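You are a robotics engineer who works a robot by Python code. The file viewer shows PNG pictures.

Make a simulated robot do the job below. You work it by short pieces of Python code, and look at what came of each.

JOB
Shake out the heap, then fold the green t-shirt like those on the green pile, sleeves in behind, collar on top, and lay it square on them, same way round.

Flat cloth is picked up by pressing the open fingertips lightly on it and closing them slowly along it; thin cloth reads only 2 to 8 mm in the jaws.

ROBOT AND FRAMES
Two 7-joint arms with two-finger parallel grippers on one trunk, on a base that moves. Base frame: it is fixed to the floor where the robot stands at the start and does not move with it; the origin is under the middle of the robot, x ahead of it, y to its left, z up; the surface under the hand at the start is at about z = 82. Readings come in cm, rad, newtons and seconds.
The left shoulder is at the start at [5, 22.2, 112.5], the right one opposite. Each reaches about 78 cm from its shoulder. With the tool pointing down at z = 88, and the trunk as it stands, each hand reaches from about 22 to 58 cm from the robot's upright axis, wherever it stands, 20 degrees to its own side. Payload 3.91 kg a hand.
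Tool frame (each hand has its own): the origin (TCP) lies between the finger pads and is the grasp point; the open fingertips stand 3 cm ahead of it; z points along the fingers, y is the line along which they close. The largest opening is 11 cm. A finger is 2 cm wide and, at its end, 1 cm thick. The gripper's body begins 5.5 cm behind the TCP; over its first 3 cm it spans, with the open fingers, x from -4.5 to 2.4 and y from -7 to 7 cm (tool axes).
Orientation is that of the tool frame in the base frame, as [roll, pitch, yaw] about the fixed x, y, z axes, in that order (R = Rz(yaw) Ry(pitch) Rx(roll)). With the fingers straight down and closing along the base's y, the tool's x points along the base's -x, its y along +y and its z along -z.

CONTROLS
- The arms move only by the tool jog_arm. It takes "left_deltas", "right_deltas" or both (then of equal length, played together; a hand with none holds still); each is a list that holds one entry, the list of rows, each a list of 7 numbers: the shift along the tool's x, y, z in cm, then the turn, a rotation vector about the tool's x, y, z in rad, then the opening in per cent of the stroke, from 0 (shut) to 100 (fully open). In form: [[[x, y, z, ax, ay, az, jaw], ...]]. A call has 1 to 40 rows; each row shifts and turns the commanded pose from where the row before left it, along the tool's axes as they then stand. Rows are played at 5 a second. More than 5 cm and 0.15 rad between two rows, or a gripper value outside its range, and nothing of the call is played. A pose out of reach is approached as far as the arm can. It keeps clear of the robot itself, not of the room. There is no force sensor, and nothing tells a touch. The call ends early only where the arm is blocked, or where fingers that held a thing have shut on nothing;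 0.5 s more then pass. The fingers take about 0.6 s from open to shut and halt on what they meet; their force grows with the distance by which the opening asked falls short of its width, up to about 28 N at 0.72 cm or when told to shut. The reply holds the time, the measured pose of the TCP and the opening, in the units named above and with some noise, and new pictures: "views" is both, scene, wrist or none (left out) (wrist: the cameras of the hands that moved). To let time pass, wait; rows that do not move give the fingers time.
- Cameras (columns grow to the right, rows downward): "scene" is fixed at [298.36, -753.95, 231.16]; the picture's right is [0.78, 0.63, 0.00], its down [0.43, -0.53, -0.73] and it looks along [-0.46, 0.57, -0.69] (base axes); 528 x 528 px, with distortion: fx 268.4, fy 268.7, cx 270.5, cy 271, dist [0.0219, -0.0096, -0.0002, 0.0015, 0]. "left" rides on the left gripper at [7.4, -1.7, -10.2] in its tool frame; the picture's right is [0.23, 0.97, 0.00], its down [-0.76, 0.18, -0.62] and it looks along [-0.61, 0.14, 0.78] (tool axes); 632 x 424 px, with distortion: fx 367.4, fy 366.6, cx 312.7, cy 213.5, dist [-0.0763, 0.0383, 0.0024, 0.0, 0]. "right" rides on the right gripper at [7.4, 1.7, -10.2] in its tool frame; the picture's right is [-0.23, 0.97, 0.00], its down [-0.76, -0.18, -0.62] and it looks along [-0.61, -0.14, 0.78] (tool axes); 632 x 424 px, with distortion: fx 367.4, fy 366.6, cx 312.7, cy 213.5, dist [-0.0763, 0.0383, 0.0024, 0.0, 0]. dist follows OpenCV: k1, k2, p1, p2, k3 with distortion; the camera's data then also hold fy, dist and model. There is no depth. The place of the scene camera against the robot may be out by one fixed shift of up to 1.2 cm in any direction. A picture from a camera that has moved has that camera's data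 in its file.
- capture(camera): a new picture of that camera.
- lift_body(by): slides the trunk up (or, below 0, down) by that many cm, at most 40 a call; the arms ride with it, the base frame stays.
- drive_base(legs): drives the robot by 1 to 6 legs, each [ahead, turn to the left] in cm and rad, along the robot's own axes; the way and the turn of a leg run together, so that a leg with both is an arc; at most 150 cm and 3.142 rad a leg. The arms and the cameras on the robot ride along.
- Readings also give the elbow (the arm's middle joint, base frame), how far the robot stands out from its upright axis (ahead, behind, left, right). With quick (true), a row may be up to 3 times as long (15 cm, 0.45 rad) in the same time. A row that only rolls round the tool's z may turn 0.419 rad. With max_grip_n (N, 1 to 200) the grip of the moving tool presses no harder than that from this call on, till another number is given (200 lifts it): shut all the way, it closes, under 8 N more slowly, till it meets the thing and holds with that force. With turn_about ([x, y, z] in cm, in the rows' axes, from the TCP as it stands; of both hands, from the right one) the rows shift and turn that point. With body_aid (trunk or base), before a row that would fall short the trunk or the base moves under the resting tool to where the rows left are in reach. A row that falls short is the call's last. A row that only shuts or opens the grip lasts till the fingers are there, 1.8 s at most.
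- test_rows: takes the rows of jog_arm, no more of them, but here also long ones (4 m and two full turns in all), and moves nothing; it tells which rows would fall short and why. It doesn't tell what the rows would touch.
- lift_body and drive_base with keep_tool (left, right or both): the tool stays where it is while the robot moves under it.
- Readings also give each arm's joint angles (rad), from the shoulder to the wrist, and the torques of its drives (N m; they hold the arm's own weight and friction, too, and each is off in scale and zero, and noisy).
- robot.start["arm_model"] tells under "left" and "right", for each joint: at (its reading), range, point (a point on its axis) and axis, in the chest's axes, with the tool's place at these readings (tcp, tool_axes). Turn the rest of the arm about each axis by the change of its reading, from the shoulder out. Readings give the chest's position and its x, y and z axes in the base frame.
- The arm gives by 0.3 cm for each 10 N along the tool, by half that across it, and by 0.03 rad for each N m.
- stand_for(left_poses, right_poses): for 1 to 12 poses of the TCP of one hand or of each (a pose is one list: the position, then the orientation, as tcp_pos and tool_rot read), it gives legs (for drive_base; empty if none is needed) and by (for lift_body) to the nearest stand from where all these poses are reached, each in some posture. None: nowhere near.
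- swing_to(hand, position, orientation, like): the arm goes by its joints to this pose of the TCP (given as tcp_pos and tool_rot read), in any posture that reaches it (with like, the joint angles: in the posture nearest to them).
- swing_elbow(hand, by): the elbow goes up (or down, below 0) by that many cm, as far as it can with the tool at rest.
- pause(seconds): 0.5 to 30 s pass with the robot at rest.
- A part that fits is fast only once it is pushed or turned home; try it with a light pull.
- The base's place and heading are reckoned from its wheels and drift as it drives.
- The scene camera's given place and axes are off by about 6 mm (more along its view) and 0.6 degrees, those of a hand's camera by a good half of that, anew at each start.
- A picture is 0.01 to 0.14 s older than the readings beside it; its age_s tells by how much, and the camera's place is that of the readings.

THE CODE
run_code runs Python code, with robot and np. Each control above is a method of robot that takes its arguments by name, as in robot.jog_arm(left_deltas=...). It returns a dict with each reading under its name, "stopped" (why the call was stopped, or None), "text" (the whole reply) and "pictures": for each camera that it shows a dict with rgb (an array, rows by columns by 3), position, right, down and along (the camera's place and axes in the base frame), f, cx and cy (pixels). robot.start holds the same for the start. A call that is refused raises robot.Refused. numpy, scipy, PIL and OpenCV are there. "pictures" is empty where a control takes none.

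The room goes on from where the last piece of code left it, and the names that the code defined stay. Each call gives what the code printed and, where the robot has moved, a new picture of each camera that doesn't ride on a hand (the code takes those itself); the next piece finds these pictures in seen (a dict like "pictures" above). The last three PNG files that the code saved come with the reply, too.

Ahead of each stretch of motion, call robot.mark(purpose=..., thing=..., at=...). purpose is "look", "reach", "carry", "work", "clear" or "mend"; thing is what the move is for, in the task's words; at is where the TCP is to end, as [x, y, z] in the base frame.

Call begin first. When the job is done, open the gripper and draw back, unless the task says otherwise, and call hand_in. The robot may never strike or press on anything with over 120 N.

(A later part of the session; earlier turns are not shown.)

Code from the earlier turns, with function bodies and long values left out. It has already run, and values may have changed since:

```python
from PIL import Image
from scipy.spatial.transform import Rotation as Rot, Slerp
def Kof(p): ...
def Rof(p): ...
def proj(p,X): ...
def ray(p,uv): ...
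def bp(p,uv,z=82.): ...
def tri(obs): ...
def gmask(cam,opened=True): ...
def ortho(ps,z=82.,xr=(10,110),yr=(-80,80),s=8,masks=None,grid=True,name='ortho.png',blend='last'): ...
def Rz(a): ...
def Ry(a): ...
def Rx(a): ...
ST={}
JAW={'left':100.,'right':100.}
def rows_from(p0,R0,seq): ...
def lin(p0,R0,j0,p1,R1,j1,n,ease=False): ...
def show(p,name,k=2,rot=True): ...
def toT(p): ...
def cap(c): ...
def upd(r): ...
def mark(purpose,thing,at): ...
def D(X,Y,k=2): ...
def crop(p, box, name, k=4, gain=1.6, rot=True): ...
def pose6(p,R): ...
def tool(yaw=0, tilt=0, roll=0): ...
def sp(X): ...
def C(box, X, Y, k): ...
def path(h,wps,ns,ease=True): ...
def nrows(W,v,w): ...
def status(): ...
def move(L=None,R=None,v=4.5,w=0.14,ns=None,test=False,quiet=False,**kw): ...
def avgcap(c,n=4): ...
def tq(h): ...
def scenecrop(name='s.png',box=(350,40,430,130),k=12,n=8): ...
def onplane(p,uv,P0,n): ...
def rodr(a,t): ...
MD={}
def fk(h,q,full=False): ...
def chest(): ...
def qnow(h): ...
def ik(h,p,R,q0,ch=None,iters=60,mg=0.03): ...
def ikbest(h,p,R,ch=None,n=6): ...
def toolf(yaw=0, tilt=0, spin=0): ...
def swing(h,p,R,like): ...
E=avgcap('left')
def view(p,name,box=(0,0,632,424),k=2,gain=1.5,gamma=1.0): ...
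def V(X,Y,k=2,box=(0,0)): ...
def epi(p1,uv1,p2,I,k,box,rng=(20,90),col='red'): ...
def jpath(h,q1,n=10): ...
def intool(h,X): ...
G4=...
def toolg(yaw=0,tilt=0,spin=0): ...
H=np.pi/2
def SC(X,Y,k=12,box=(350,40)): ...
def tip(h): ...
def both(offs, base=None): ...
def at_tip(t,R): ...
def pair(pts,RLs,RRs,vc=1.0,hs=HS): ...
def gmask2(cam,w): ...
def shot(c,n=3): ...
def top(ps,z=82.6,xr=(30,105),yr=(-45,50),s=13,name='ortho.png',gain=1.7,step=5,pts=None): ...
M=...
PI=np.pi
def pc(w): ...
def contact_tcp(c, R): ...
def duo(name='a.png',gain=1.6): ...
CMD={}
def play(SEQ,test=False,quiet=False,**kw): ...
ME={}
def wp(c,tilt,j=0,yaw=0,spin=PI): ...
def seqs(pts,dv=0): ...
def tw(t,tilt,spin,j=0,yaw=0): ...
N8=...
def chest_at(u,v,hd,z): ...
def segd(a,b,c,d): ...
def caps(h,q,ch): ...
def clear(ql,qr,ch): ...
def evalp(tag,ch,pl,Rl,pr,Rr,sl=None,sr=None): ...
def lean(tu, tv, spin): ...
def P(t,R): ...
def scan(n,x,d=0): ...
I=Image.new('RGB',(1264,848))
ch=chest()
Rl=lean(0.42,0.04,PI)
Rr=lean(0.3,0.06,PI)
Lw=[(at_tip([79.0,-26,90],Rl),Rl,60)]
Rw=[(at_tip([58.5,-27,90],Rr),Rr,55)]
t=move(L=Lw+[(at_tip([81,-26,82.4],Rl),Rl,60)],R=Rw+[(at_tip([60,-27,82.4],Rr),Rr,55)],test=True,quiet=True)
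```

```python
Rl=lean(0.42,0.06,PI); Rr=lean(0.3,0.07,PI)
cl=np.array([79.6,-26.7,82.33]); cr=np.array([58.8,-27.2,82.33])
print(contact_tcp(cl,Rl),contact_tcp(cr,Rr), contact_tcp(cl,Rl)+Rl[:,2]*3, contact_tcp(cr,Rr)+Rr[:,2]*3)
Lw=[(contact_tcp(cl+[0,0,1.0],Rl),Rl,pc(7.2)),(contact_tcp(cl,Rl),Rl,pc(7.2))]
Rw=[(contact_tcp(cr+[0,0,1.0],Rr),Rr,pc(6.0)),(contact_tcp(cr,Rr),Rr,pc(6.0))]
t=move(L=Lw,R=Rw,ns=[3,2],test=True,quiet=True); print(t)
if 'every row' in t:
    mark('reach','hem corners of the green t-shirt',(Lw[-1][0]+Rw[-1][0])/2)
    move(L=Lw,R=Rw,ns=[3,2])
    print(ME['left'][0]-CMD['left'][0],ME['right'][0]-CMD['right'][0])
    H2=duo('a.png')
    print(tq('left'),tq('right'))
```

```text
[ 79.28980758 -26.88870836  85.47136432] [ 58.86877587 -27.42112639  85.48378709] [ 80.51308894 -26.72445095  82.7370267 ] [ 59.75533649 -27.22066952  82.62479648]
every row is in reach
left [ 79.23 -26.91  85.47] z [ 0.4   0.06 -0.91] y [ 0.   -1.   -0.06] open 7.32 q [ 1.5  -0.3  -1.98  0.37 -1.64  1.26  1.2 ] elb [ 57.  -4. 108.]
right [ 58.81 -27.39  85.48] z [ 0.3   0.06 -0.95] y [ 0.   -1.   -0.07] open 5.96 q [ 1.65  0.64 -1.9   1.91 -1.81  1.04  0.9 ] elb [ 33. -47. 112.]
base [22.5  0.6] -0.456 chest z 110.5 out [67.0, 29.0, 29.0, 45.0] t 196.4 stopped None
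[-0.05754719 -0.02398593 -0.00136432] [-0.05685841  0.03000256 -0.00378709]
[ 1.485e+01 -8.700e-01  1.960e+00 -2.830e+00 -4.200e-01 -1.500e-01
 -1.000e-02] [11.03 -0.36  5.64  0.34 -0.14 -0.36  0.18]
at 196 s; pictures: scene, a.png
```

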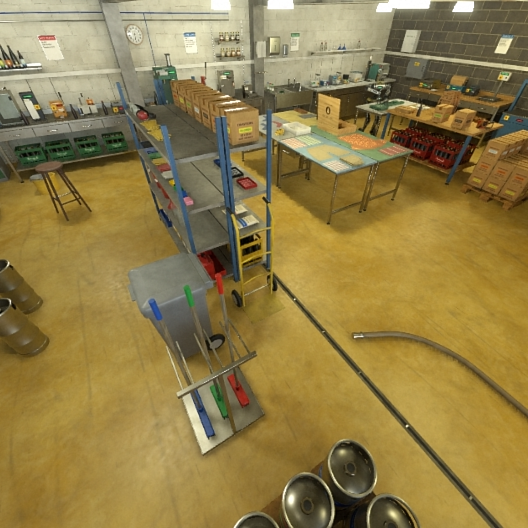

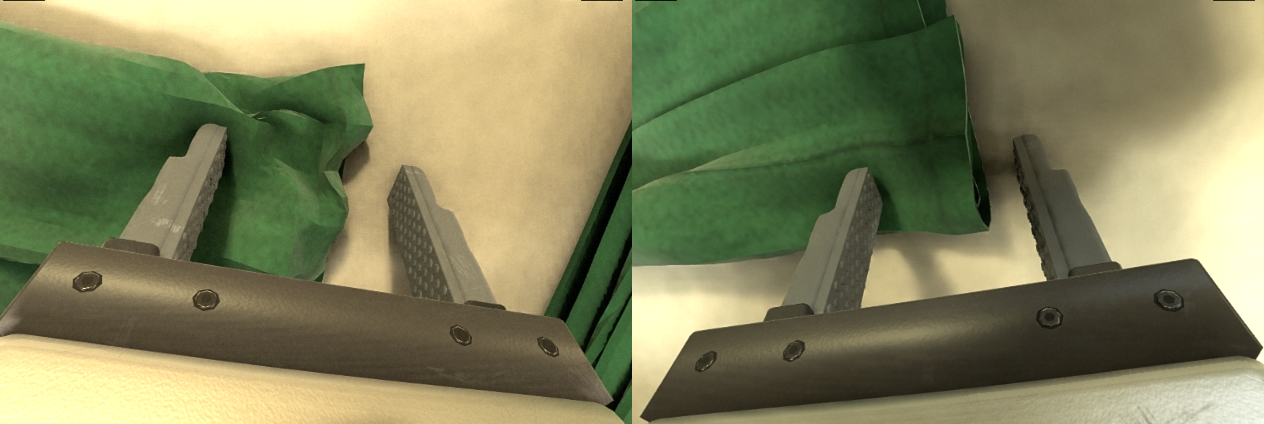

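```python
pl,Rl=ST['left']; pr,Rr=ST['right']
mark('work','hem corners of the green t-shirt',(pl+pr)/2+[0,1.2,-0.4])
Lw=[(pl+[0,0,-0.18],Rl,JAW['left']),(pl+[0,1.2,-0.38],Rl,0),(pl+[0,1.2,-0.38],Rl,0)]
Rw=[(pr+[0,0,-0.18],Rr,JAW['right']),(pr+[0,1.2,-0.38],Rr,0),(pr+[0,1.2,-0.38],Rr,0)]
move(L=Lw,R=Rw,ns=[1,9,2])
print(ME['left'][0]-CMD['left'][0],ME['right'][0]-CMD['right'][0])
H3=duo('a.png')
print(tq('left'),tq('right'))
```

```text
left [ 79.26 -25.76  85.48] z [ 0.41  0.05 -0.91] y [-0.   -1.   -0.06] open 0.72 q [ 1.55 -0.2  -2.    0.58 -1.66  1.24  1.31] elb [ 59.  -1. 109.]
right [ 58.86 -26.33  85.49] z [ 0.3   0.06 -0.95] y [-0.   -1.   -0.07] open 0.66 q [ 1.64  0.61 -1.89  1.91 -1.82  1.04  0.94] elb [ 33. -47. 112.]
base [22.5  0.6] -0.456 chest z 110.5 out [66.0, 29.0, 29.0, 44.0] t 198.9 stopped None
[-0.02512817 -0.07127217  0.38863568] [-0.01200052 -0.10863616  0.38621291]
[11.92  0.76  2.33 -1.9   0.03  0.31 -0.02] [ 8.77 -1.26  3.65  0.75  0.49 -0.16  0.13]
at 199 s; pictures: scene, a.png
```

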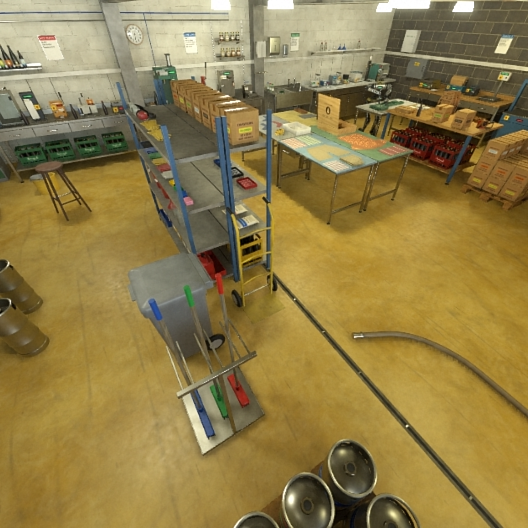

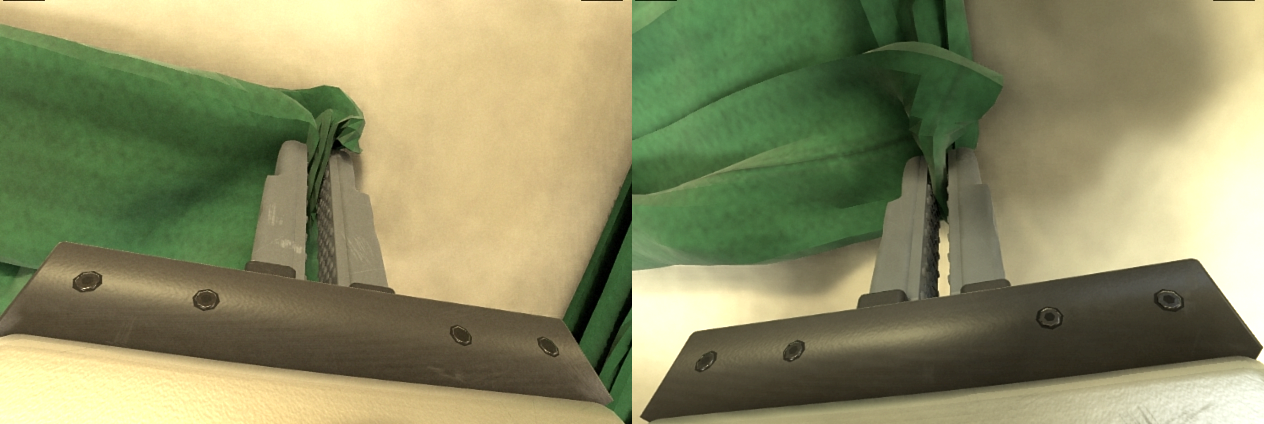

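```python
print(tip('left'),tip('right'))
UL,UR=80.5,59.75
def hem(v,z,tl,tr,j=0,dv=0.0):
    Rl=lean(*tl,PI); Rr=lean(*tr,PI)
    return (at_tip([UL,v,z],Rl),Rl,j),(at_tip([UR,v+dv,z],Rr),Rr,j)
arc=[hem(-24,86.5,(0.42,0.04),(0.3,0.06),dv=-0.5),hem(-19,93,(0.42,0.0),(0.32,0.06),dv=-0.4),hem(-11,99.5,(0.42,-0.05),(0.35,0.08),dv=-0.2),hem(-2,103,(0.45,-0.1),(0.38,0.12))]
ql,qr=qnow('left'),qnow('right')
for a in arc: ql,qr=evalp('a',chest(),*a[0][:2],*a[1][:2],ql,qr)
for hd,bu in[(-0.25,23.3),(-0.05,24.2),(0.15,25.0)]: ql,qr=evalp(hd,chest_at(bu,0.3,hd,110.5),*arc[-1][0][:2],*arc[-1][1][:2],ql,qr)
arc2=[hem(8,101.5,(0.46,-0.2),(0.35,0.2)),hem(17,96.5,(0.48,-0.3),(0.3,0.3)),hem(23.5,90.5,(0.5,-0.35),(0.25,0.35)),hem(27.2,85,(0.5,-0.4),(0.25,0.4))]
for hd in (0.15,0.25):
    a_,b_=ql,qr
    for a in arc2: a_,b_=evalp(f'b{hd}',chest_at(25,0.3,hd,110.5),*a[0][:2],*a[1][:2],a_,b_)
print(move(L=[a[0] for a in arc],R=[a[1] for a in arc],v=3.2,test=True,quiet=True))
```

```text
[ 80.51308894 -25.52445095  82.3570267 ] [ 59.75533649 -26.02066952  82.24479648]
a L [ 1.58 -0.05 -1.77  0.8  -1.85  1.37  1.36] 0.0 0.0 R [ 1.58  0.6  -1.68  1.94 -1.81  1.24  0.94] 0.0 0.0 clear 2.6
a L [ 1.74  0.2  -1.78  1.17 -1.77  1.42  1.45] 0.0 0.0 R [ 1.75  0.48 -1.65  1.97 -1.67  1.3   1.08] 0.0 0.0 clear 3.1
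a L [ 1.9   0.5  -1.76  1.49 -1.69  1.46  1.45] 0.0 0.0 R [ 1.95  0.25 -1.62  1.9  -1.51  1.3   1.24] 0.0 0.0 clear 3.9
a L [ 1.98  0.82 -1.7   1.75 -1.69  1.5   1.4 ] 0.0 0.0 R [ 2.07  0.   -1.57  1.75 -1.42  1.28  1.37] 0.0 0.0 clear 4.3
-0.25 L [ 1.95  0.52 -1.7   1.57 -1.65  1.42  1.33] 0.0 0.0 R [ 2.1   0.21 -1.6   1.94 -1.43  1.32  1.54] 0.0 0.0 clear 4.3
-0.05 L [ 1.93  0.23 -1.68  1.37 -1.61  1.36  1.23] 0.0 0.0 R [ 2.13  0.41 -1.62  2.12 -1.43  1.38  1.71] 0.0 0.0 clear 4.3
0.15 L [ 1.91 -0.05 -1.64  1.14 -1.58  1.33  1.1 ] 0.0 0.0 R [ 2.18  0.6  -1.62  2.29 -1.4   1.45  1.86] 0.0 0.0 clear 4.3
b0.15 L [ 1.84  0.32 -1.6   1.44 -1.62  1.24  1.06] 0.0 0.0 R [ 2.11  0.3  -1.64  2.08 -1.47  1.35  1.98] 0.0 0.0 clear 5.4
b0.15 L [ 1.65  0.62 -1.53  1.59 -1.68  1.12  0.92] 0.0 0.0 R [ 1.92  0.07 -1.66  1.87 -1.66  1.25  2.06] 0.0 0.0 clear 6.7
b0.15 L [ 1.45  0.79 -1.46  1.59 -1.71  1.    0.75] 0.0 0.0 R [ 1.69 -0.1  -1.67  1.65 -1.83  1.21  2.02] 0.0 0.0 clear 6.0
b0.15 L [ 1.28  0.84 -1.4   1.5  -1.67  0.89  0.57] 0.0 0.0 R [ 1.48 -0.19 -1.69  1.51 -2.03  1.18  2.01] 0.0 0.0 clear 6.2
b0.25 L [ 1.83  0.17 -1.59  1.31 -1.59  1.22  0.98] 0.0 0.0 R [ 2.13  0.4  -1.65  2.15 -1.47  1.38  2.05] 0.0 0.0 clear 5.4
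b0.25 L [ 1.65  0.46 -1.54  1.46 -1.65  1.1   0.86] 0.0 0.0 R [ 1.93  0.17 -1.67  1.95 -1.67  1.28  2.13] 0.0 0.0 clear 6.4
b0.25 L [ 1.47  0.62 -1.48  1.47 -1.68  0.99  0.69] 0.0 0.0 R [ 1.69  0.01 -1.68  1.74 -1.85  1.24  2.1 ] 0.0 0.0 clear 5.7
b0.25 L [ 1.31  0.67 -1.42  1.38 -1.64  0.9   0.5 ] 0.0 0.0 R [ 1.49 -0.08 -1.69  1.6  -2.06  1.21  2.09] 0.0 0.0 clear 5.8
every row is in reach
at 199 s; pictures: scene
```

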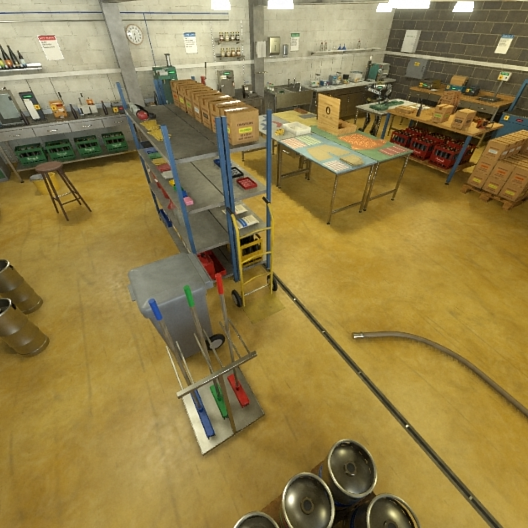

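```python
mark('work','fold the green t-shirt in half',[70,-2,106])
move(L=[a[0] for a in arc],R=[a[1] for a in arc],v=3.0)
H4=duo('a.png')
```

```text
left [ 79.18  -1.82 105.71] z [ 0.43 -0.09 -0.9 ] y [ 0.   -0.99  0.1 ] open 0.63 q [ 2.13  0.79 -1.91  1.75 -1.6   1.39  1.41] elb [ 63.  28. 122.]
right [ 58.58  -2.42 105.78] z [ 0.37  0.12 -0.92] y [ 0.   -0.99 -0.12] open 0.39 q [ 2.03  0.   -1.53  1.76 -1.45  1.32  1.37] elb [ 42. -32. 124.]
base [22.5  0.6] -0.456 chest z 110.52 out [54.0, 29.0, 49.0, 29.0] t 202.0 stopped None
at 203 s; pictures: scene, a.png
```

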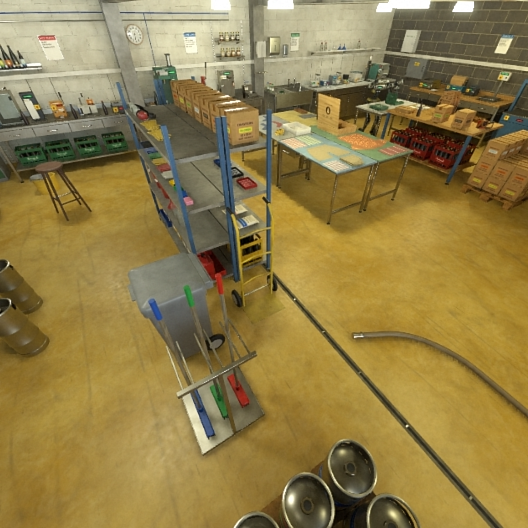

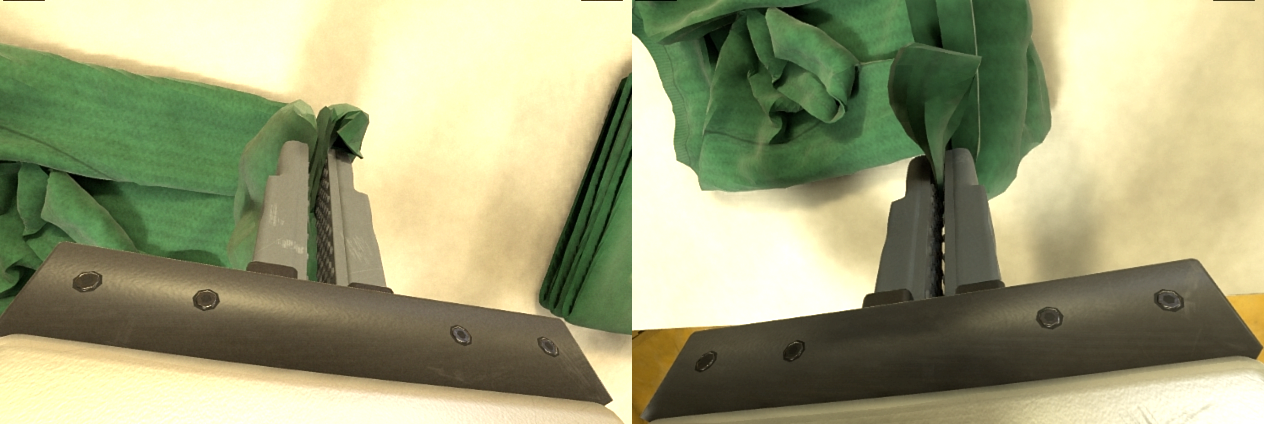

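```python
top(H4,z=82.8,xr=(45,95),yr=(-25,45),s=14,name='ortho0.png',step=2)
r=upd(robot.drive_base(legs=[[2.5,0.62]],keep_tool='both')); CMD.clear(); status()
H5=duo('a.png')
top(H5,z=82.8,xr=(45,95),yr=(-25,45),s=14,name='ortho.png',step=2)
print(tip('left'),tip('right'))
```

```text
left [ 79.12  -0.43 105.65] z [ 0.44 -0.08 -0.9 ] y [ 0.03 -0.99  0.1 ] open 0.63 q [ 1.96 -0.07 -1.72  1.13 -1.49  1.27  1.09] elb [ 53.  24. 122.]
right [ 58.52  -1.51 105.7 ] z [ 0.37  0.13 -0.92] y [ 0.03 -0.99 -0.12] open 0.39 q [ 2.15  0.61 -1.6   2.3  -1.41  1.48  1.88] elb [ 58. -32. 125.]
base [24.8  0.1] 0.189 chest z 110.58 out [58.0, 29.0, 29.0, 43.0] t 208.8 stopped None
[ 80.43047671  -0.66148481 102.96356903] [ 59.62273868  -1.13011689 102.9351637 ]
at 209 s; pictures: scene, ortho0.png, a.png, ortho.png
```

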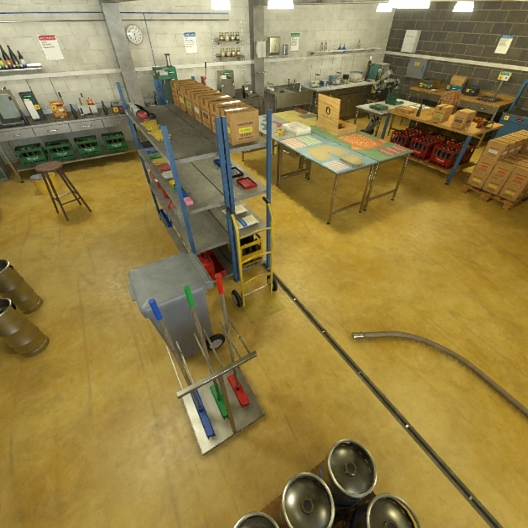

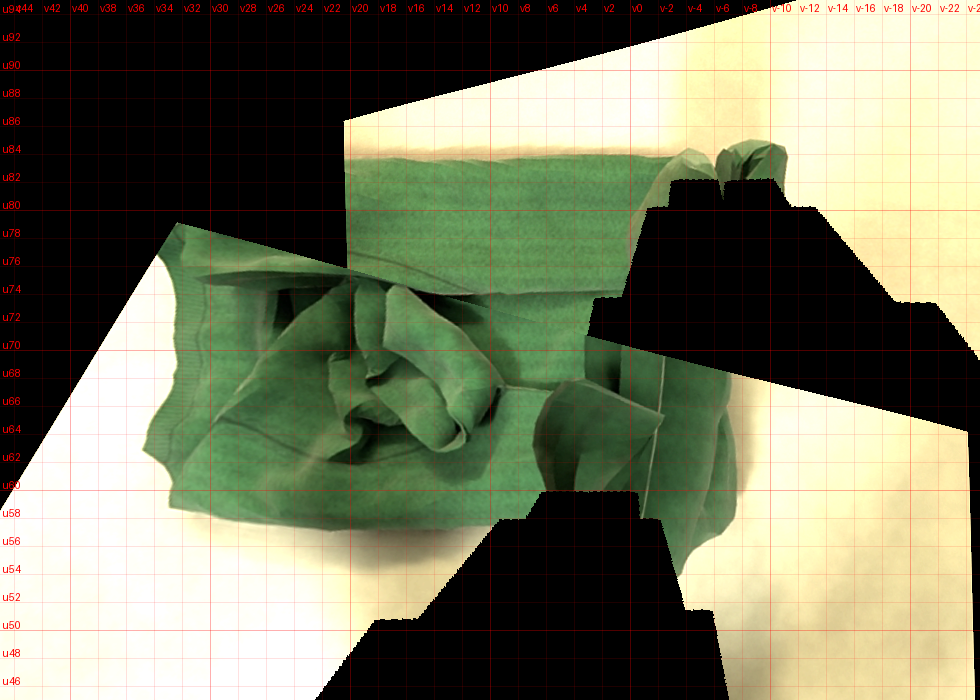

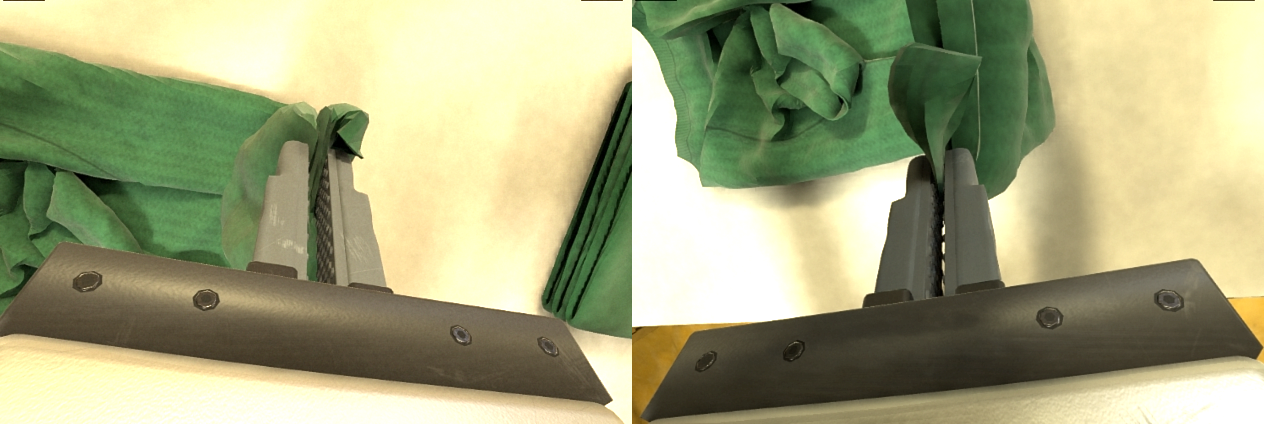

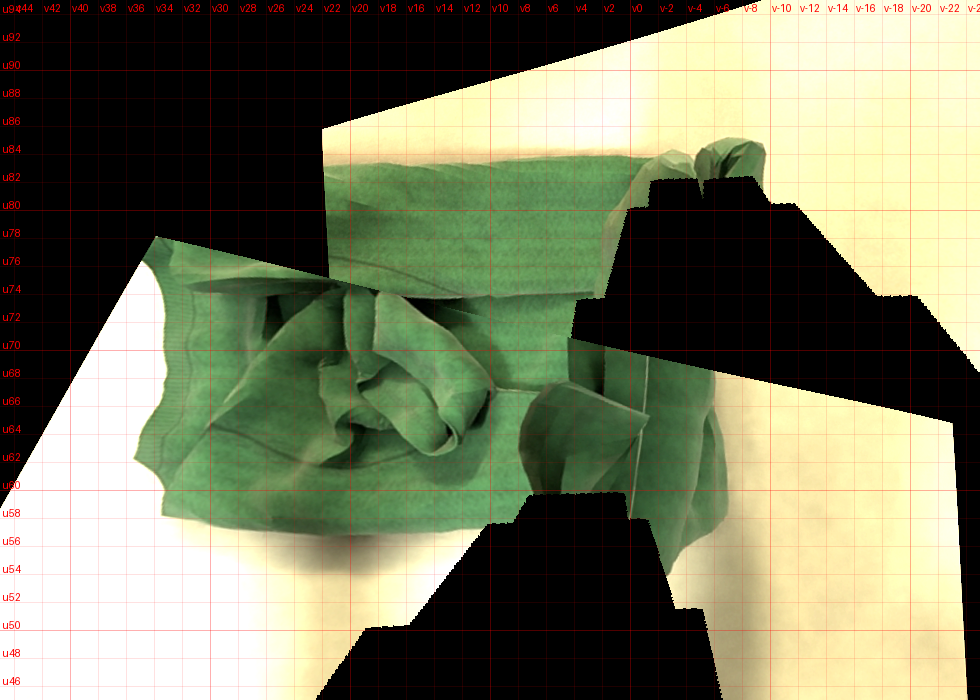

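```python
UL,UR=80.3,59.7
arc2=[hem(8,103.5,(0.46,-0.2),(0.36,0.15)),hem(16.5,99.5,(0.48,-0.3),(0.32,0.2)),hem(23,92.5,(0.5,-0.4),(0.28,0.2)),hem(26,87.7,(0.5,-0.45),(0.27,0.2),dv=0.3),hem(26.8,85.4,(0.5,-0.48),(0.27,0.2),dv=0.5)]
ql,qr=qnow('left'),qnow('right')
for a in arc2: ql,qr=evalp('b',chest(),*a[0][:2],*a[1][:2],ql,qr)
t=move(L=[a[0] for a in arc2],R=[a[1] for a in arc2],v=[3,3,3,2.2,1.3],test=True,quiet=True); print(t)
```

```text
b L [ 1.88  0.26 -1.61  1.38 -1.56  1.25  1.01] 0.0 0.0 R [ 2.18  0.29 -1.64  2.04 -1.39  1.4   1.96] 0.0 0.0 clear 4.9
b L [ 1.72  0.55 -1.53  1.53 -1.61  1.15  0.9 ] 0.0 0.0 R [ 2.05  0.05 -1.67  1.81 -1.49  1.32  2.  ] 0.0 0.0 clear 5.8
b L [ 1.48  0.74 -1.45  1.54 -1.63  1.    0.71] 0.0 0.0 R [ 1.82 -0.16 -1.7   1.57 -1.66  1.31  1.98] 0.0 0.0 clear 5.1
b L [ 1.33  0.79 -1.39  1.48 -1.6   0.92  0.56] 0.0 0.0 R [ 1.65 -0.27 -1.71  1.4  -1.8   1.32  1.94] 0.0 0.0 clear 4.7
b L [ 1.25  0.79 -1.35  1.44 -1.58  0.88  0.49] 0.0 0.0 R [ 1.56 -0.3  -1.71  1.34 -1.87  1.32  1.92] 0.0 0.0 clear 4.5
every row is in reach
at 209 s; pictures: scene
```

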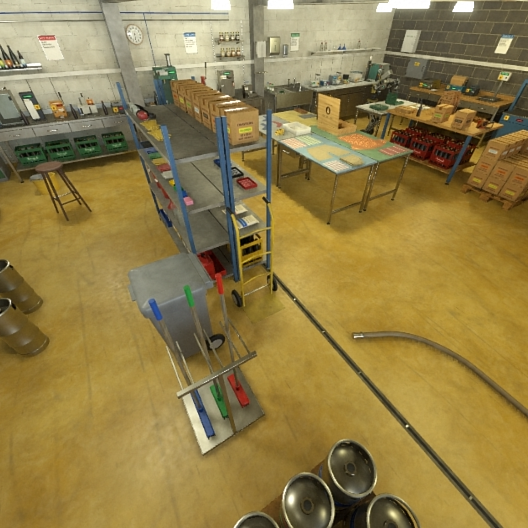

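```python
mark('work','fold the green t-shirt in half',[69,27,88])
move(L=[a[0] for a in arc2],R=[a[1] for a in arc2],v=[3,3,3,2.2,1.3])
H6=duo('a.png')
top(H6,z=83.5,xr=(45,95),yr=(-10,45),s=16,name='ortho.png',step=2)
print(tip('left'),tip('right'))
```

```text
left [78.91 28.05 87.73] z [ 0.48 -0.4  -0.78] y [ 0.   -0.89  0.46] open 0.62 q [ 1.49  0.8  -1.7   1.44 -1.38  0.72  0.47] elb [ 44.  47. 108.]
right [58.88 26.71 88.23] z [ 0.27  0.19 -0.94] y [-0.   -0.98 -0.2 ] open 0.39 q [ 1.73 -0.34 -1.86  1.34 -1.67  1.17  1.96] elb [ 58.  -4. 114.]
base [24.8  0.1] 0.189 chest z 110.26 out [63.0, 29.0, 49.0, 29.0] t 212.9 stopped None
[80.3 26.8 85.4] [59.7 27.3 85.4]
at 213 s; pictures: scene, a.png, ortho.png
```

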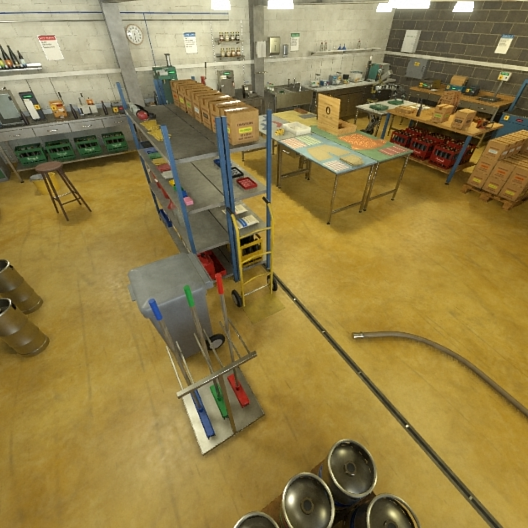

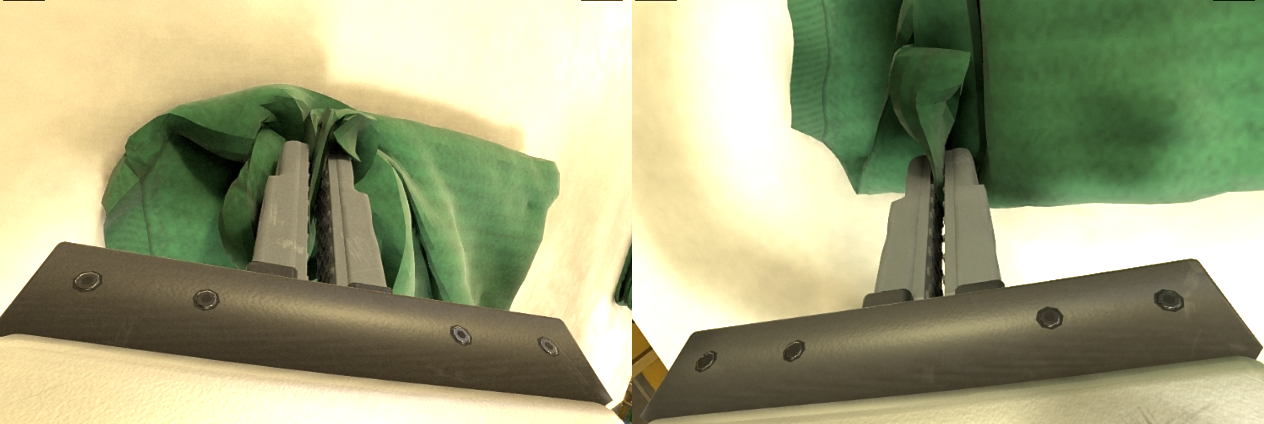

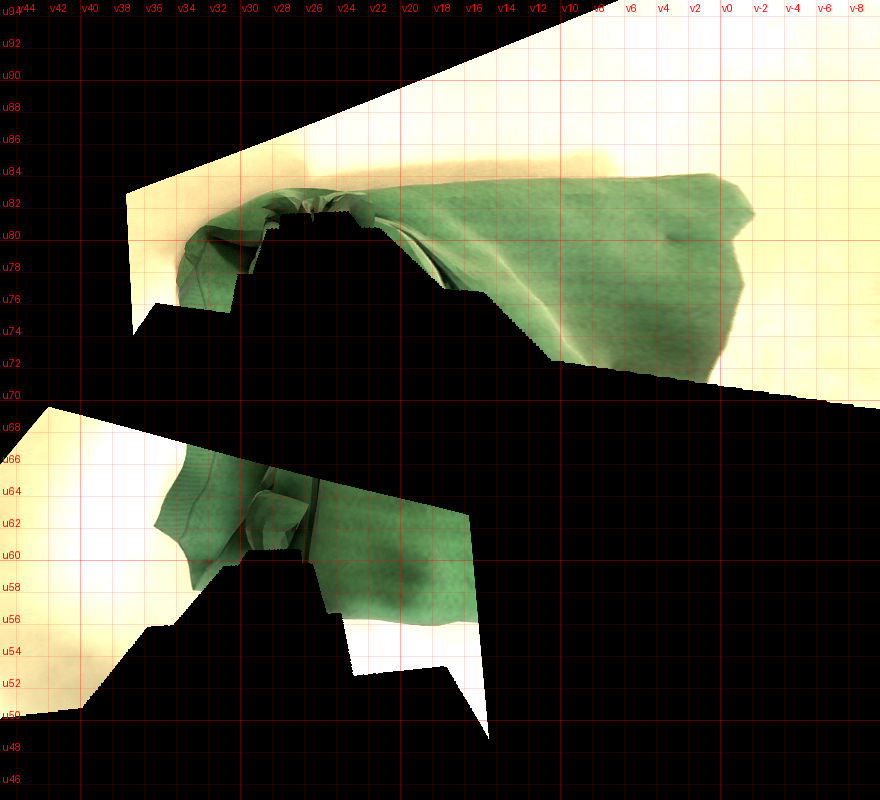

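```python
mark('clear','green t-shirt',[69,16,106])
w=[hem(27.9,85.6,(0.5,-0.48),(0.27,0.2),j=pc(3),dv=0.5),hem(29.8,88.5,(0.5,-0.42),(0.27,0.2),j=pc(3.5),dv=0.3),hem(28,95,(0.48,-0.3),(0.3,0.15),j=pc(4.5)),hem(16,103,(0.45,-0.05),(0.42,0.0),j=pc(6.5))]
t=move(L=[a[0] for a in w],R=[a[1] for a in w],ns=[3,2,2,5],test=True,quiet=True); print(t)
if 'every row' in t:
    move(L=[a[0] for a in w],R=[a[1] for a in w],ns=[3,2,2,5])
    H7=duo('a.png')
    top(H7,z=84,xr=(48,92),yr=(-10,45),s=18,name='ortho.png',step=2)
```

```text
every row is in reach
left [ 79.    16.13 105.74] z [ 0.43 -0.04 -0.9 ] y [ 0.   -1.    0.05] open 6.52 q [ 1.96  0.38 -1.73  1.42 -1.52  1.28  0.88] elb [ 50.  37. 121.]
right [ 58.5   15.96 105.72] z [ 0.41  0.   -0.91] y [-0. -1. -0.] open 6.48 q [ 2.04 -0.08 -1.55  1.67 -1.51  1.66  1.92] elb [ 59. -12. 124.]
base [24.8  0.1] 0.189 chest z 110.6 out [61.0, 29.0, 38.0, 29.0] t 215.8 stopped None
at 216 s; pictures: scene, a.png, ortho.png
```

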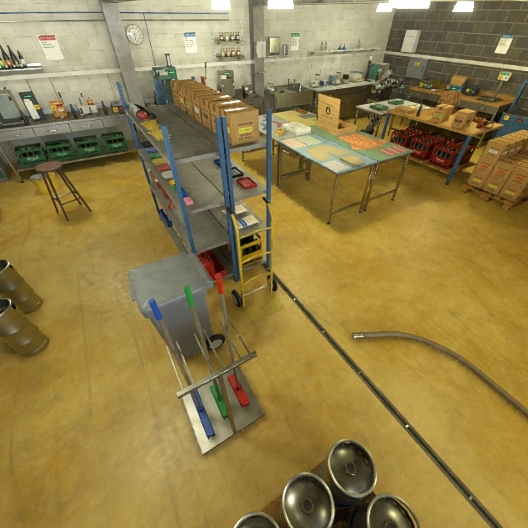

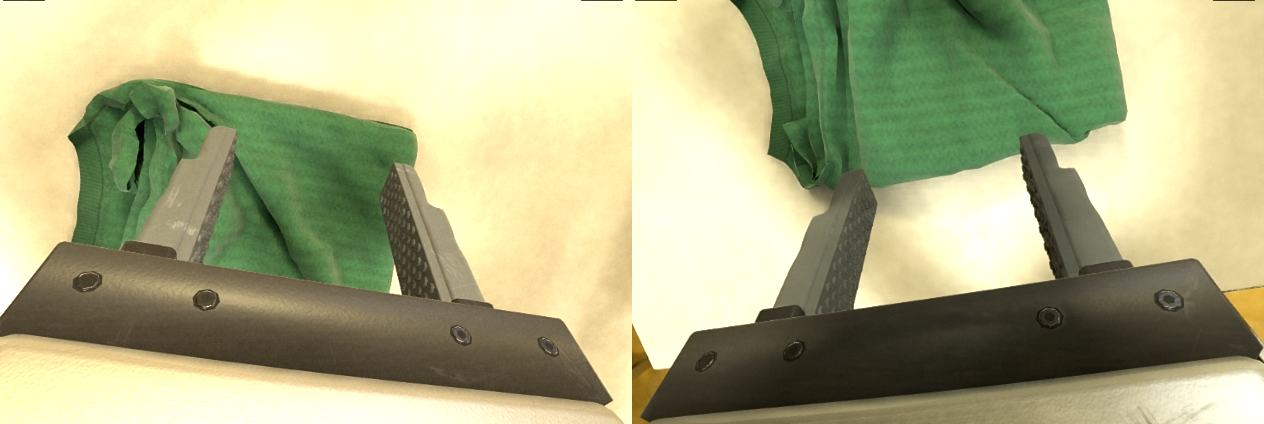

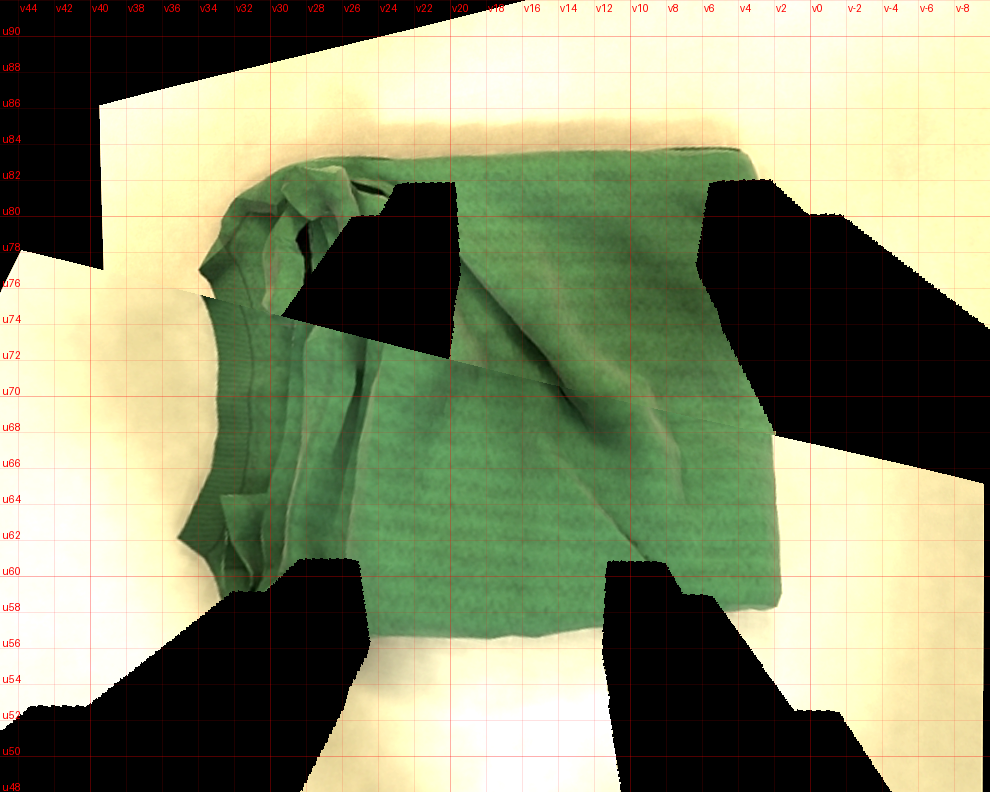

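```python
HS2=10.15; TUL,TUR=0.15,0.22
def pk(c,phi,tilt,j=0,hs=None,tul=None,tur=None):
    hs=HS2 if hs is None else hs
    d=Rz(phi)@np.array([hs,0,0]); c=np.asarray(c,float)
    Rl=Rz(phi)@lean(TUL if tul is None else tul,-tilt,PI); Rr=Rz(phi)@lean(TUR if tur is None else tur,-tilt,PI)
    return (at_tip(c+d,Rl),Rl,j),(at_tip(c-d,Rr),Rr,j)
def chain(ws,ch,q=None,tag=''):
    ql,qr=q or (qnow('left'),qnow('right'))
    for i,a in enumerate(ws): ql,qr=evalp(f'{tag}{i}',ch,*a[0][:2],*a[1][:2],ql,qr)
    return ql,qr
hd=0.189
up=[pk([70.8,3.5,82.4],0,-0.06),pk([70.8,6,92],0,0.0),pk([70.8,10,104],0,0.0),pk([70.8,12,114],0.1,0.1),pk([71,11,121],0.5,0.4),pk([72,10,123],1.0,0.7),pk([73,9.5,123.5],1.4,0.95),pk([74,9.5,123.5],H+hd,1.1)]
q=chain(up,chest(),tag='up')
for b in [(25,-39,-0.2),(25,-39,-0.1),(26,-41,-0.1)]:
    print(b)
    lay=[pk([80,-53,123.5],H,1.1),pk([92,-53,122],H,1.25),pk([102,-53,118],H,1.35),pk([92,-53,112],H,1.2),pk([80,-53,100],H,1.15),pk([70,-53,88.5],H,1.15),pk([63,-53,90],H,1.15)]
    chain(lay,chest_at(*b,110.5),q,'lay')
```

```text
up0 L [ 1.48 -0.22 -1.69  0.71 -1.7   1.37  0.76] 0.0 0.0 R [ 1.57  0.39 -1.82  2.11 -1.93  1.39  1.97] 0.0 0.0 clear 3.9
up1 L [ 1.68 -0.07 -1.67  0.88 -1.52  1.45  0.76] 0.0 0.0 R [ 1.91  0.27 -1.78  2.01 -1.54  1.4   1.92] 0.0 0.0 clear 3.5
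up2 L [ 1.92 -0.03 -1.69  0.78 -1.32  1.61  0.62] 0.0 0.0 R [ 2.2   0.15 -1.7   1.75 -1.18  1.48  1.74] 0.0 0.0 clear 1.6
up3 L [ 2.06 -0.09 -1.65  0.44 -1.22  1.77  0.5 ] 0.0 0.0 R [ 2.4   0.03 -1.69  1.43 -0.97  1.69  1.42] 0.0 0.0 clear -2.0
up4 L [ 2.16  0.17 -1.6   0.72 -1.11  1.64  0.99] 0.0 0.0 R [ 2.59  0.04 -1.77  1.35 -0.98  1.86  0.82] 0.0 0.0 clear 4.8
up5 L [ 2.18  0.53 -1.5   1.36 -1.38  1.37  1.79] 0.0 0.0 R [ 2.59  0.26 -1.71  1.65 -1.31  1.77  0.35] 0.0 0.0 clear 6.2
up6 L [ 2.18  0.62 -1.44  1.76 -1.8   1.42  2.48] 0.0 0.0 R [ 2.44  0.53 -1.59  1.92 -1.69  1.61  0.03] 0.0 0.0 clear 6.2
up7 L [ 2.2   0.5  -1.45  1.89 -2.03  1.74  2.93] 0.0 0.0 R [ 2.18  0.76 -1.44  2.   -1.9   1.32 -0.36] 0.0 0.0 clear 6.2
(25, -39, -0.2)
lay0 L [ 2.17  0.24 -1.53  1.55 -2.12  1.8   2.97] 0.0 0.01 R [ 1.98  0.78 -1.36  1.66 -1.77  1.06 -0.89] 0.0 0.0 clear 6.2
lay1 L [ 1.98  0.2  -1.56  1.25 -2.45  1.52  2.85] 0.0 0.0 R [ 1.86  0.54 -1.42  1.24 -1.87  0.74 -1.06] 0.0 0.0 clear 6.2
lay2 L [ 1.87  0.05 -1.72  0.79 -2.54  1.13  2.87] 0.0 0.0 R [ 1.73  0.2  -1.38  0.59 -1.59  0.47 -1.59] 0.0 0.0 clear 6.2
lay3 L [ 1.75  0.25 -1.51  1.39 -2.62  1.56  2.94] 0.0 0.0 R [ 1.72  0.61 -1.5   1.37 -2.04  0.64 -0.89] 0.0 0.0 clear 6.2
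lay4 L [ 1.36  0.28 -1.41  1.87 -2.83  1.96  2.97] 1.6 0.15 R [ 1.22  0.91 -1.21  1.98 -2.5   0.8  -0.63] 0.0 0.0 clear 6.3
lay5 L [ 1.1   0.24 -1.67  2.1  -2.83  1.98  2.97] 6.8 0.62 R [ 0.07  0.57 -0.28  2.25 -2.71  0.91 -1.26] 0.0 0.0 clear 5.6
lay6 L [ 1.05  0.1  -1.78  2.33 -2.83  1.98  2.97] 12.5 0.93 R [-0.21  0.35 -0.01  2.48 -2.63  1.07 -1.55] 0.7 0.02 clear 4.5
(25, -39, -0.1)
lay0 L [ 2.18  0.12 -1.54  1.45 -2.1   1.72  2.95] 0.0 0.0 R [ 1.99  0.92 -1.34  1.75 -1.79  1.12 -0.86] 0.0 0.0 clear 6.2
lay1 L [ 1.99  0.05 -1.58  1.11 -2.41  1.43  2.84] 0.0 0.0 R [ 1.86  0.7  -1.4   1.37 -1.93  0.79 -1.  ] 0.0 0.0 clear 6.2
lay2 L [ 1.87 -0.19 -1.81  0.49 -2.39  0.98  2.8 ] 0.0 0.0 R [ 1.75  0.43 -1.45  0.85 -1.79  0.48 -1.31] 0.0 0.0 clear 6.2
lay3 L [ 1.77  0.1  -1.54  1.25 -2.59  1.48  2.93] 0.0 0.0 R [ 1.69  0.77 -1.45  1.5  -2.1   0.7  -0.85] 0.0 0.0 clear 6.2
lay4 L [ 1.38  0.16 -1.43  1.78 -2.83  1.88  2.97] 1.4 0.13 R [ 1.17  1.07 -1.15  2.07 -2.52  0.81 -0.57] 0.0 0.0 clear 6.3
lay5 L [ 1.13  0.14 -1.68  2.01 -2.83  1.98  2.97] 5.8 0.55 R [-0.09  0.54 -0.09  2.32 -2.7   0.93 -1.32] 0.0 0.0 clear 6.3
lay6 L [ 1.09  0.03 -1.77  2.22 -2.83  1.98  2.97] 10.1 0.8 R [-0.35  0.29  0.15  2.48 -2.59  1.05 -1.6 ] 3.4 0.08 clear 4.4
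(26, -41, -0.1)
lay0 L [ 2.18  0.19 -1.52  1.55 -2.09  1.75  2.97] 0.0 0.0 R [ 2.01  0.9  -1.35  1.8  -1.82  1.14 -0.78] 0.0 0.0 clear 6.2
lay1 L [ 1.97  0.13 -1.54  1.23 -2.44  1.48  2.84] 0.0 0.0 R [ 1.87  0.7  -1.42  1.43 -1.99  0.82 -0.9 ] 0.0 0.0 clear 6.2
lay2 L [ 1.87 -0.04 -1.72  0.75 -2.51  1.08  2.86] 0.0 0.0 R [ 1.76  0.45 -1.49  0.95 -1.93  0.49 -1.12] 0.0 0.0 clear 6.2
lay3 L [ 1.75  0.18 -1.5   1.37 -2.61  1.53  2.93] 0.0 0.0 R [ 1.7   0.76 -1.45  1.56 -2.17  0.74 -0.75] 0.0 0.0 clear 6.2
lay4 L [ 1.37  0.23 -1.42  1.87 -2.83  1.92  2.97] 1.5 0.14 R [ 1.17  1.04 -1.16  2.13 -2.58  0.88 -0.51] 0.0 0.0 clear 6.3
lay5 L [ 1.12  0.2  -1.7   2.11 -2.83  1.98  2.97] 6.4 0.59 R [-0.12  0.44 -0.11  2.37 -2.77  0.98 -1.35] 0.0 0.0 clear 6.0
lay6 L [ 1.07  0.08 -1.81  2.34 -2.83  1.98  2.97] 11.6 0.88 R [-0.39  0.21  0.09  2.48 -2.68  1.07 -1.62] 5.6 0.14 clear 4.9
at 216 s; pictures: none, as the robot has not moved
```

```python
def marg(h,q): rg=MD[h]['rg']; return np.minimum(q-rg[:,0],rg[:,1]-q).min()
for b,cz in [((25,-39,-0.2),110.5),((25,-41,-0.1),110.5),((25,-41,-0.1),103),((24,-44,-0.1),103)]:
  for tul in (0.1,-0.1,-0.25):
    out=[]
    ql=np.array([2.2,0.5,-1.45,1.89,-2.03,1.74,2.6]); qr=np.array([2.18,0.76,-1.44,2.,-1.9,1.32,-0.36])
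    ch=chest_at(*b,cz)
    for c,tl in [([80,-53,123.5],1.0),([102,-53,118],1.25),([92,-53,112],1.05),([80,-53,100],0.9),([70,-53,88.5],0.8),([66,-53,93],0.8)]:
        a=pk(c,H,tl,tul=tul,tur=0.15)
        ql,e1,a1,_=ik('left',*a[0][:2],ql,ch); qr,e2,a2,_=ik('right',*a[1][:2],qr,ch)
        out.append(f"[{e1:.1f} q4 {ql[3]:.1f} q5 {ql[4]:.2f} q6 {ql[5]:.2f} q7 {ql[6]:.2f}|{e2:.1f} m{marg('right',qr):.2f} c{clear(ql,qr,ch):.0f}]")
    print(b,cz,tul); print('   '+' '.join(out))
```

```text
(25, -39, -0.2) 110.5 0.1
   [0.0 q4 1.5 q5 -1.95 q6 1.71 q7 2.94|0.0 m0.83 c6] [0.0 q4 0.8 q5 -2.39 q6 1.10 q7 2.74|0.0 m0.44 c6] [0.0 q4 1.3 q5 -2.41 q6 1.52 q7 2.85|0.0 m0.93 c6] [0.0 q4 1.8 q5 -2.64 q6 1.92 q7 2.97|0.0 m0.64 c6] [2.6 q4 2.0 q5 -2.83 q6 1.98 q7 2.97|0.0 m0.31 c5] [7.3 q4 2.2 q5 -2.83 q6 1.98 q7 2.97|0.0 m0.13 c2]
(25, -39, -0.2) 110.5 -0.1
   [0.0 q4 1.6 q5 -2.01 q6 1.63 q7 2.88|0.0 m0.83 c9] [0.0 q4 0.9 q5 -2.43 q6 0.99 q7 2.64|0.0 m0.44 c9] [0.0 q4 1.5 q5 -2.44 q6 1.40 q7 2.75|0.0 m0.93 c9] [0.0 q4 1.9 q5 -2.62 q6 1.75 q7 2.92|0.0 m0.64 c9] [1.2 q4 2.2 q5 -2.83 q6 1.89 q7 2.97|0.0 m0.31 c9] [3.1 q4 2.3 q5 -2.83 q6 1.98 q7 2.97|0.0 m0.13 c7]
(25, -39, -0.2) 110.5 -0.25
   [0.0 q4 1.7 q5 -2.03 q6 1.55 q7 2.81|0.0 m0.83 c11] [0.0 q4 1.0 q5 -2.39 q6 0.89 q7 2.51|0.0 m0.44 c11] [0.0 q4 1.5 q5 -2.42 q6 1.29 q7 2.64|0.0 m0.93 c11] [0.0 q4 2.0 q5 -2.64 q6 1.63 q7 2.79|0.0 m0.64 c11] [0.8 q4 2.2 q5 -2.83 q6 1.70 q7 2.97|0.0 m0.31 c11] [0.2 q4 2.4 q5 -2.83 q6 1.96 q7 2.97|0.0 m0.13 c11]
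(25, -41, -0.1) 110.5 0.1
   [0.0 q4 1.5 q5 -1.96 q6 1.66 q7 2.89|0.0 m0.76 c6] [0.0 q4 0.6 q5 -2.30 q6 0.99 q7 2.67|0.0 m0.75 c6] [0.0 q4 1.3 q5 -2.39 q6 1.44 q7 2.82|0.0 m0.87 c6] [0.0 q4 1.8 q5 -2.59 q6 1.84 q7 2.97|0.0 m0.53 c6] [1.3 q4 2.0 q5 -2.83 q6 1.98 q7 2.97|0.0 m0.22 c6] [5.7 q4 2.2 q5 -2.83 q6 1.98 q7 2.97|0.0 m0.04 c3]
(25, -41, -0.1) 110.5 -0.1
   [0.0 q4 1.6 q5 -2.01 q6 1.58 q7 2.83|0.0 m0.76 c9] [0.0 q4 0.8 q5 -2.35 q6 0.89 q7 2.59|0.0 m0.75 c9] [0.0 q4 1.4 q5 -2.41 q6 1.32 q7 2.71|0.0 m0.87 c9] [0.0 q4 1.9 q5 -2.61 q6 1.68 q7 2.87|0.0 m0.53 c9] [0.6 q4 2.1 q5 -2.83 q6 1.82 q7 2.97|0.0 m0.22 c9] [1.6 q4 2.3 q5 -2.83 q6 1.98 q7 2.97|0.0 m0.04 c8]
(25, -41, -0.1) 110.5 -0.25
   [0.0 q4 1.7 q5 -2.02 q6 1.49 q7 2.76|0.0 m0.76 c11] [0.0 q4 0.9 q5 -2.29 q6 0.79 q7 2.44|0.0 m0.75 c11] [0.0 q4 1.4 q5 -2.38 q6 1.21 q7 2.60|0.0 m0.87 c11] [0.0 q4 2.0 q5 -2.61 q6 1.56 q7 2.75|0.0 m0.53 c11] [0.3 q4 2.2 q5 -2.83 q6 1.64 q7 2.93|0.0 m0.22 c11] [0.0 q4 2.4 q5 -2.82 q6 1.89 q7 2.92|0.0 m0.04 c11]
(25, -41, -0.1) 103 0.1
   [0.0 q4 1.2 q5 -1.82 q6 1.63 q7 2.71|0.0 m0.67 c6] [1.0 q4 0.1 q5 -1.97 q6 0.91 q7 2.30|0.0 m0.42 c7] [0.0 q4 1.1 q5 -1.66 q6 1.09 q7 -2.97|0.0 m0.99 c6] [0.0 q4 1.7 q5 -1.80 q6 1.26 q7 -2.97|0.0 m0.59 c6] [0.0 q4 2.0 q5 -1.90 q6 1.38 q7 -2.59|0.0 m0.18 c6] [0.0 q4 2.1 q5 -1.75 q6 1.46 q7 -2.59|0.0 m0.05 c6]
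(25, -41, -0.1) 103 -0.1
   [0.0 q4 1.3 q5 -1.84 q6 1.54 q7 2.68|0.0 m0.67 c9] [0.0 q4 0.5 q5 -2.03 q6 0.85 q7 2.34|0.0 m0.42 c9] [0.0 q4 1.2 q5 -2.18 q6 1.29 q7 2.64|0.0 m0.99 c9] [0.0 q4 1.8 q5 -2.36 q6 1.69 q7 2.90|0.0 m0.59 c9] [0.0 q4 2.2 q5 -2.67 q6 1.97 q7 2.97|0.0 m0.18 c9] [3.6 q4 2.3 q5 -2.52 q6 1.98 q7 2.97|0.0 m0.05 c7]
(25, -41, -0.1) 103 -0.25
   [0.0 q4 1.4 q5 -1.83 q6 1.45 q7 2.63|0.0 m0.67 c11] [0.0 q4 0.6 q5 -1.97 q6 0.78 q7 2.22|0.0 m0.42 c11] [0.0 q4 1.3 q5 -2.14 q6 1.18 q7 2.56|0.0 m0.99 c11] [0.0 q4 1.9 q5 -2.37 q6 1.58 q7 2.80|0.0 m0.59 c11] [0.0 q4 2.3 q5 -2.67 q6 1.82 q7 2.89|0.0 m0.18 c11] [0.9 q4 2.4 q5 -2.53 q6 1.98 q7 2.97|0.0 m0.05 c10]
(24, -44, -0.1) 103 0.1
   [0.0 q4 1.3 q5 -1.84 q6 1.62 q7 2.68|0.0 m0.68 c6] [0.7 q4 0.3 q5 -2.01 q6 0.92 q7 2.38|0.1 m0.10 c6] [0.0 q4 1.1 q5 -2.18 q6 1.38 q7 2.68|0.0 m0.90 c6] [0.0 q4 1.8 q5 -2.31 q6 1.77 q7 2.97|0.0 m0.63 c6] [2.5 q4 2.1 q5 -2.63 q6 1.98 q7 2.97|0.0 m0.22 c5] [5.6 q4 2.2 q5 -2.42 q6 1.98 q7 2.97|0.0 m0.08 c3]
(24, -44, -0.1) 103 -0.1
   [0.0 q4 1.4 q5 -1.84 q6 1.52 q7 2.63|0.0 m0.68 c9] [0.0 q4 0.5 q5 -2.02 q6 0.84 q7 2.29|0.1 m0.10 c9] [0.0 q4 1.3 q5 -2.17 q6 1.26 q7 2.60|0.0 m0.90 c9] [0.0 q4 1.9 q5 -2.34 q6 1.65 q7 2.86|0.0 m0.63 c9] [0.0 q4 2.2 q5 -2.61 q6 1.91 q7 2.97|0.0 m0.22 c9] [2.5 q4 2.3 q5 -2.47 q6 1.98 q7 2.97|0.0 m0.08 c7]
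(24, -44, -0.1) 103 -0.25
   [0.0 q4 1.4 q5 -1.82 q6 1.44 q7 2.58|0.0 m0.68 c11] [0.0 q4 0.6 q5 -1.93 q6 0.76 q7 2.15|0.1 m0.10 c11] [0.0 q4 1.3 q5 -2.11 q6 1.15 q7 2.51|0.0 m0.90 c11] [0.0 q4 1.9 q5 -2.33 q6 1.53 q7 2.76|0.0 m0.63 c11] [0.0 q4 2.3 q5 -2.63 q6 1.77 q7 2.83|0.0 m0.22 c11] [0.0 q4 2.4 q5 -2.46 q6 1.95 q7 2.97|0.0 m0.08 c11]
at 216 s; pictures: none, as the robot has not moved
```

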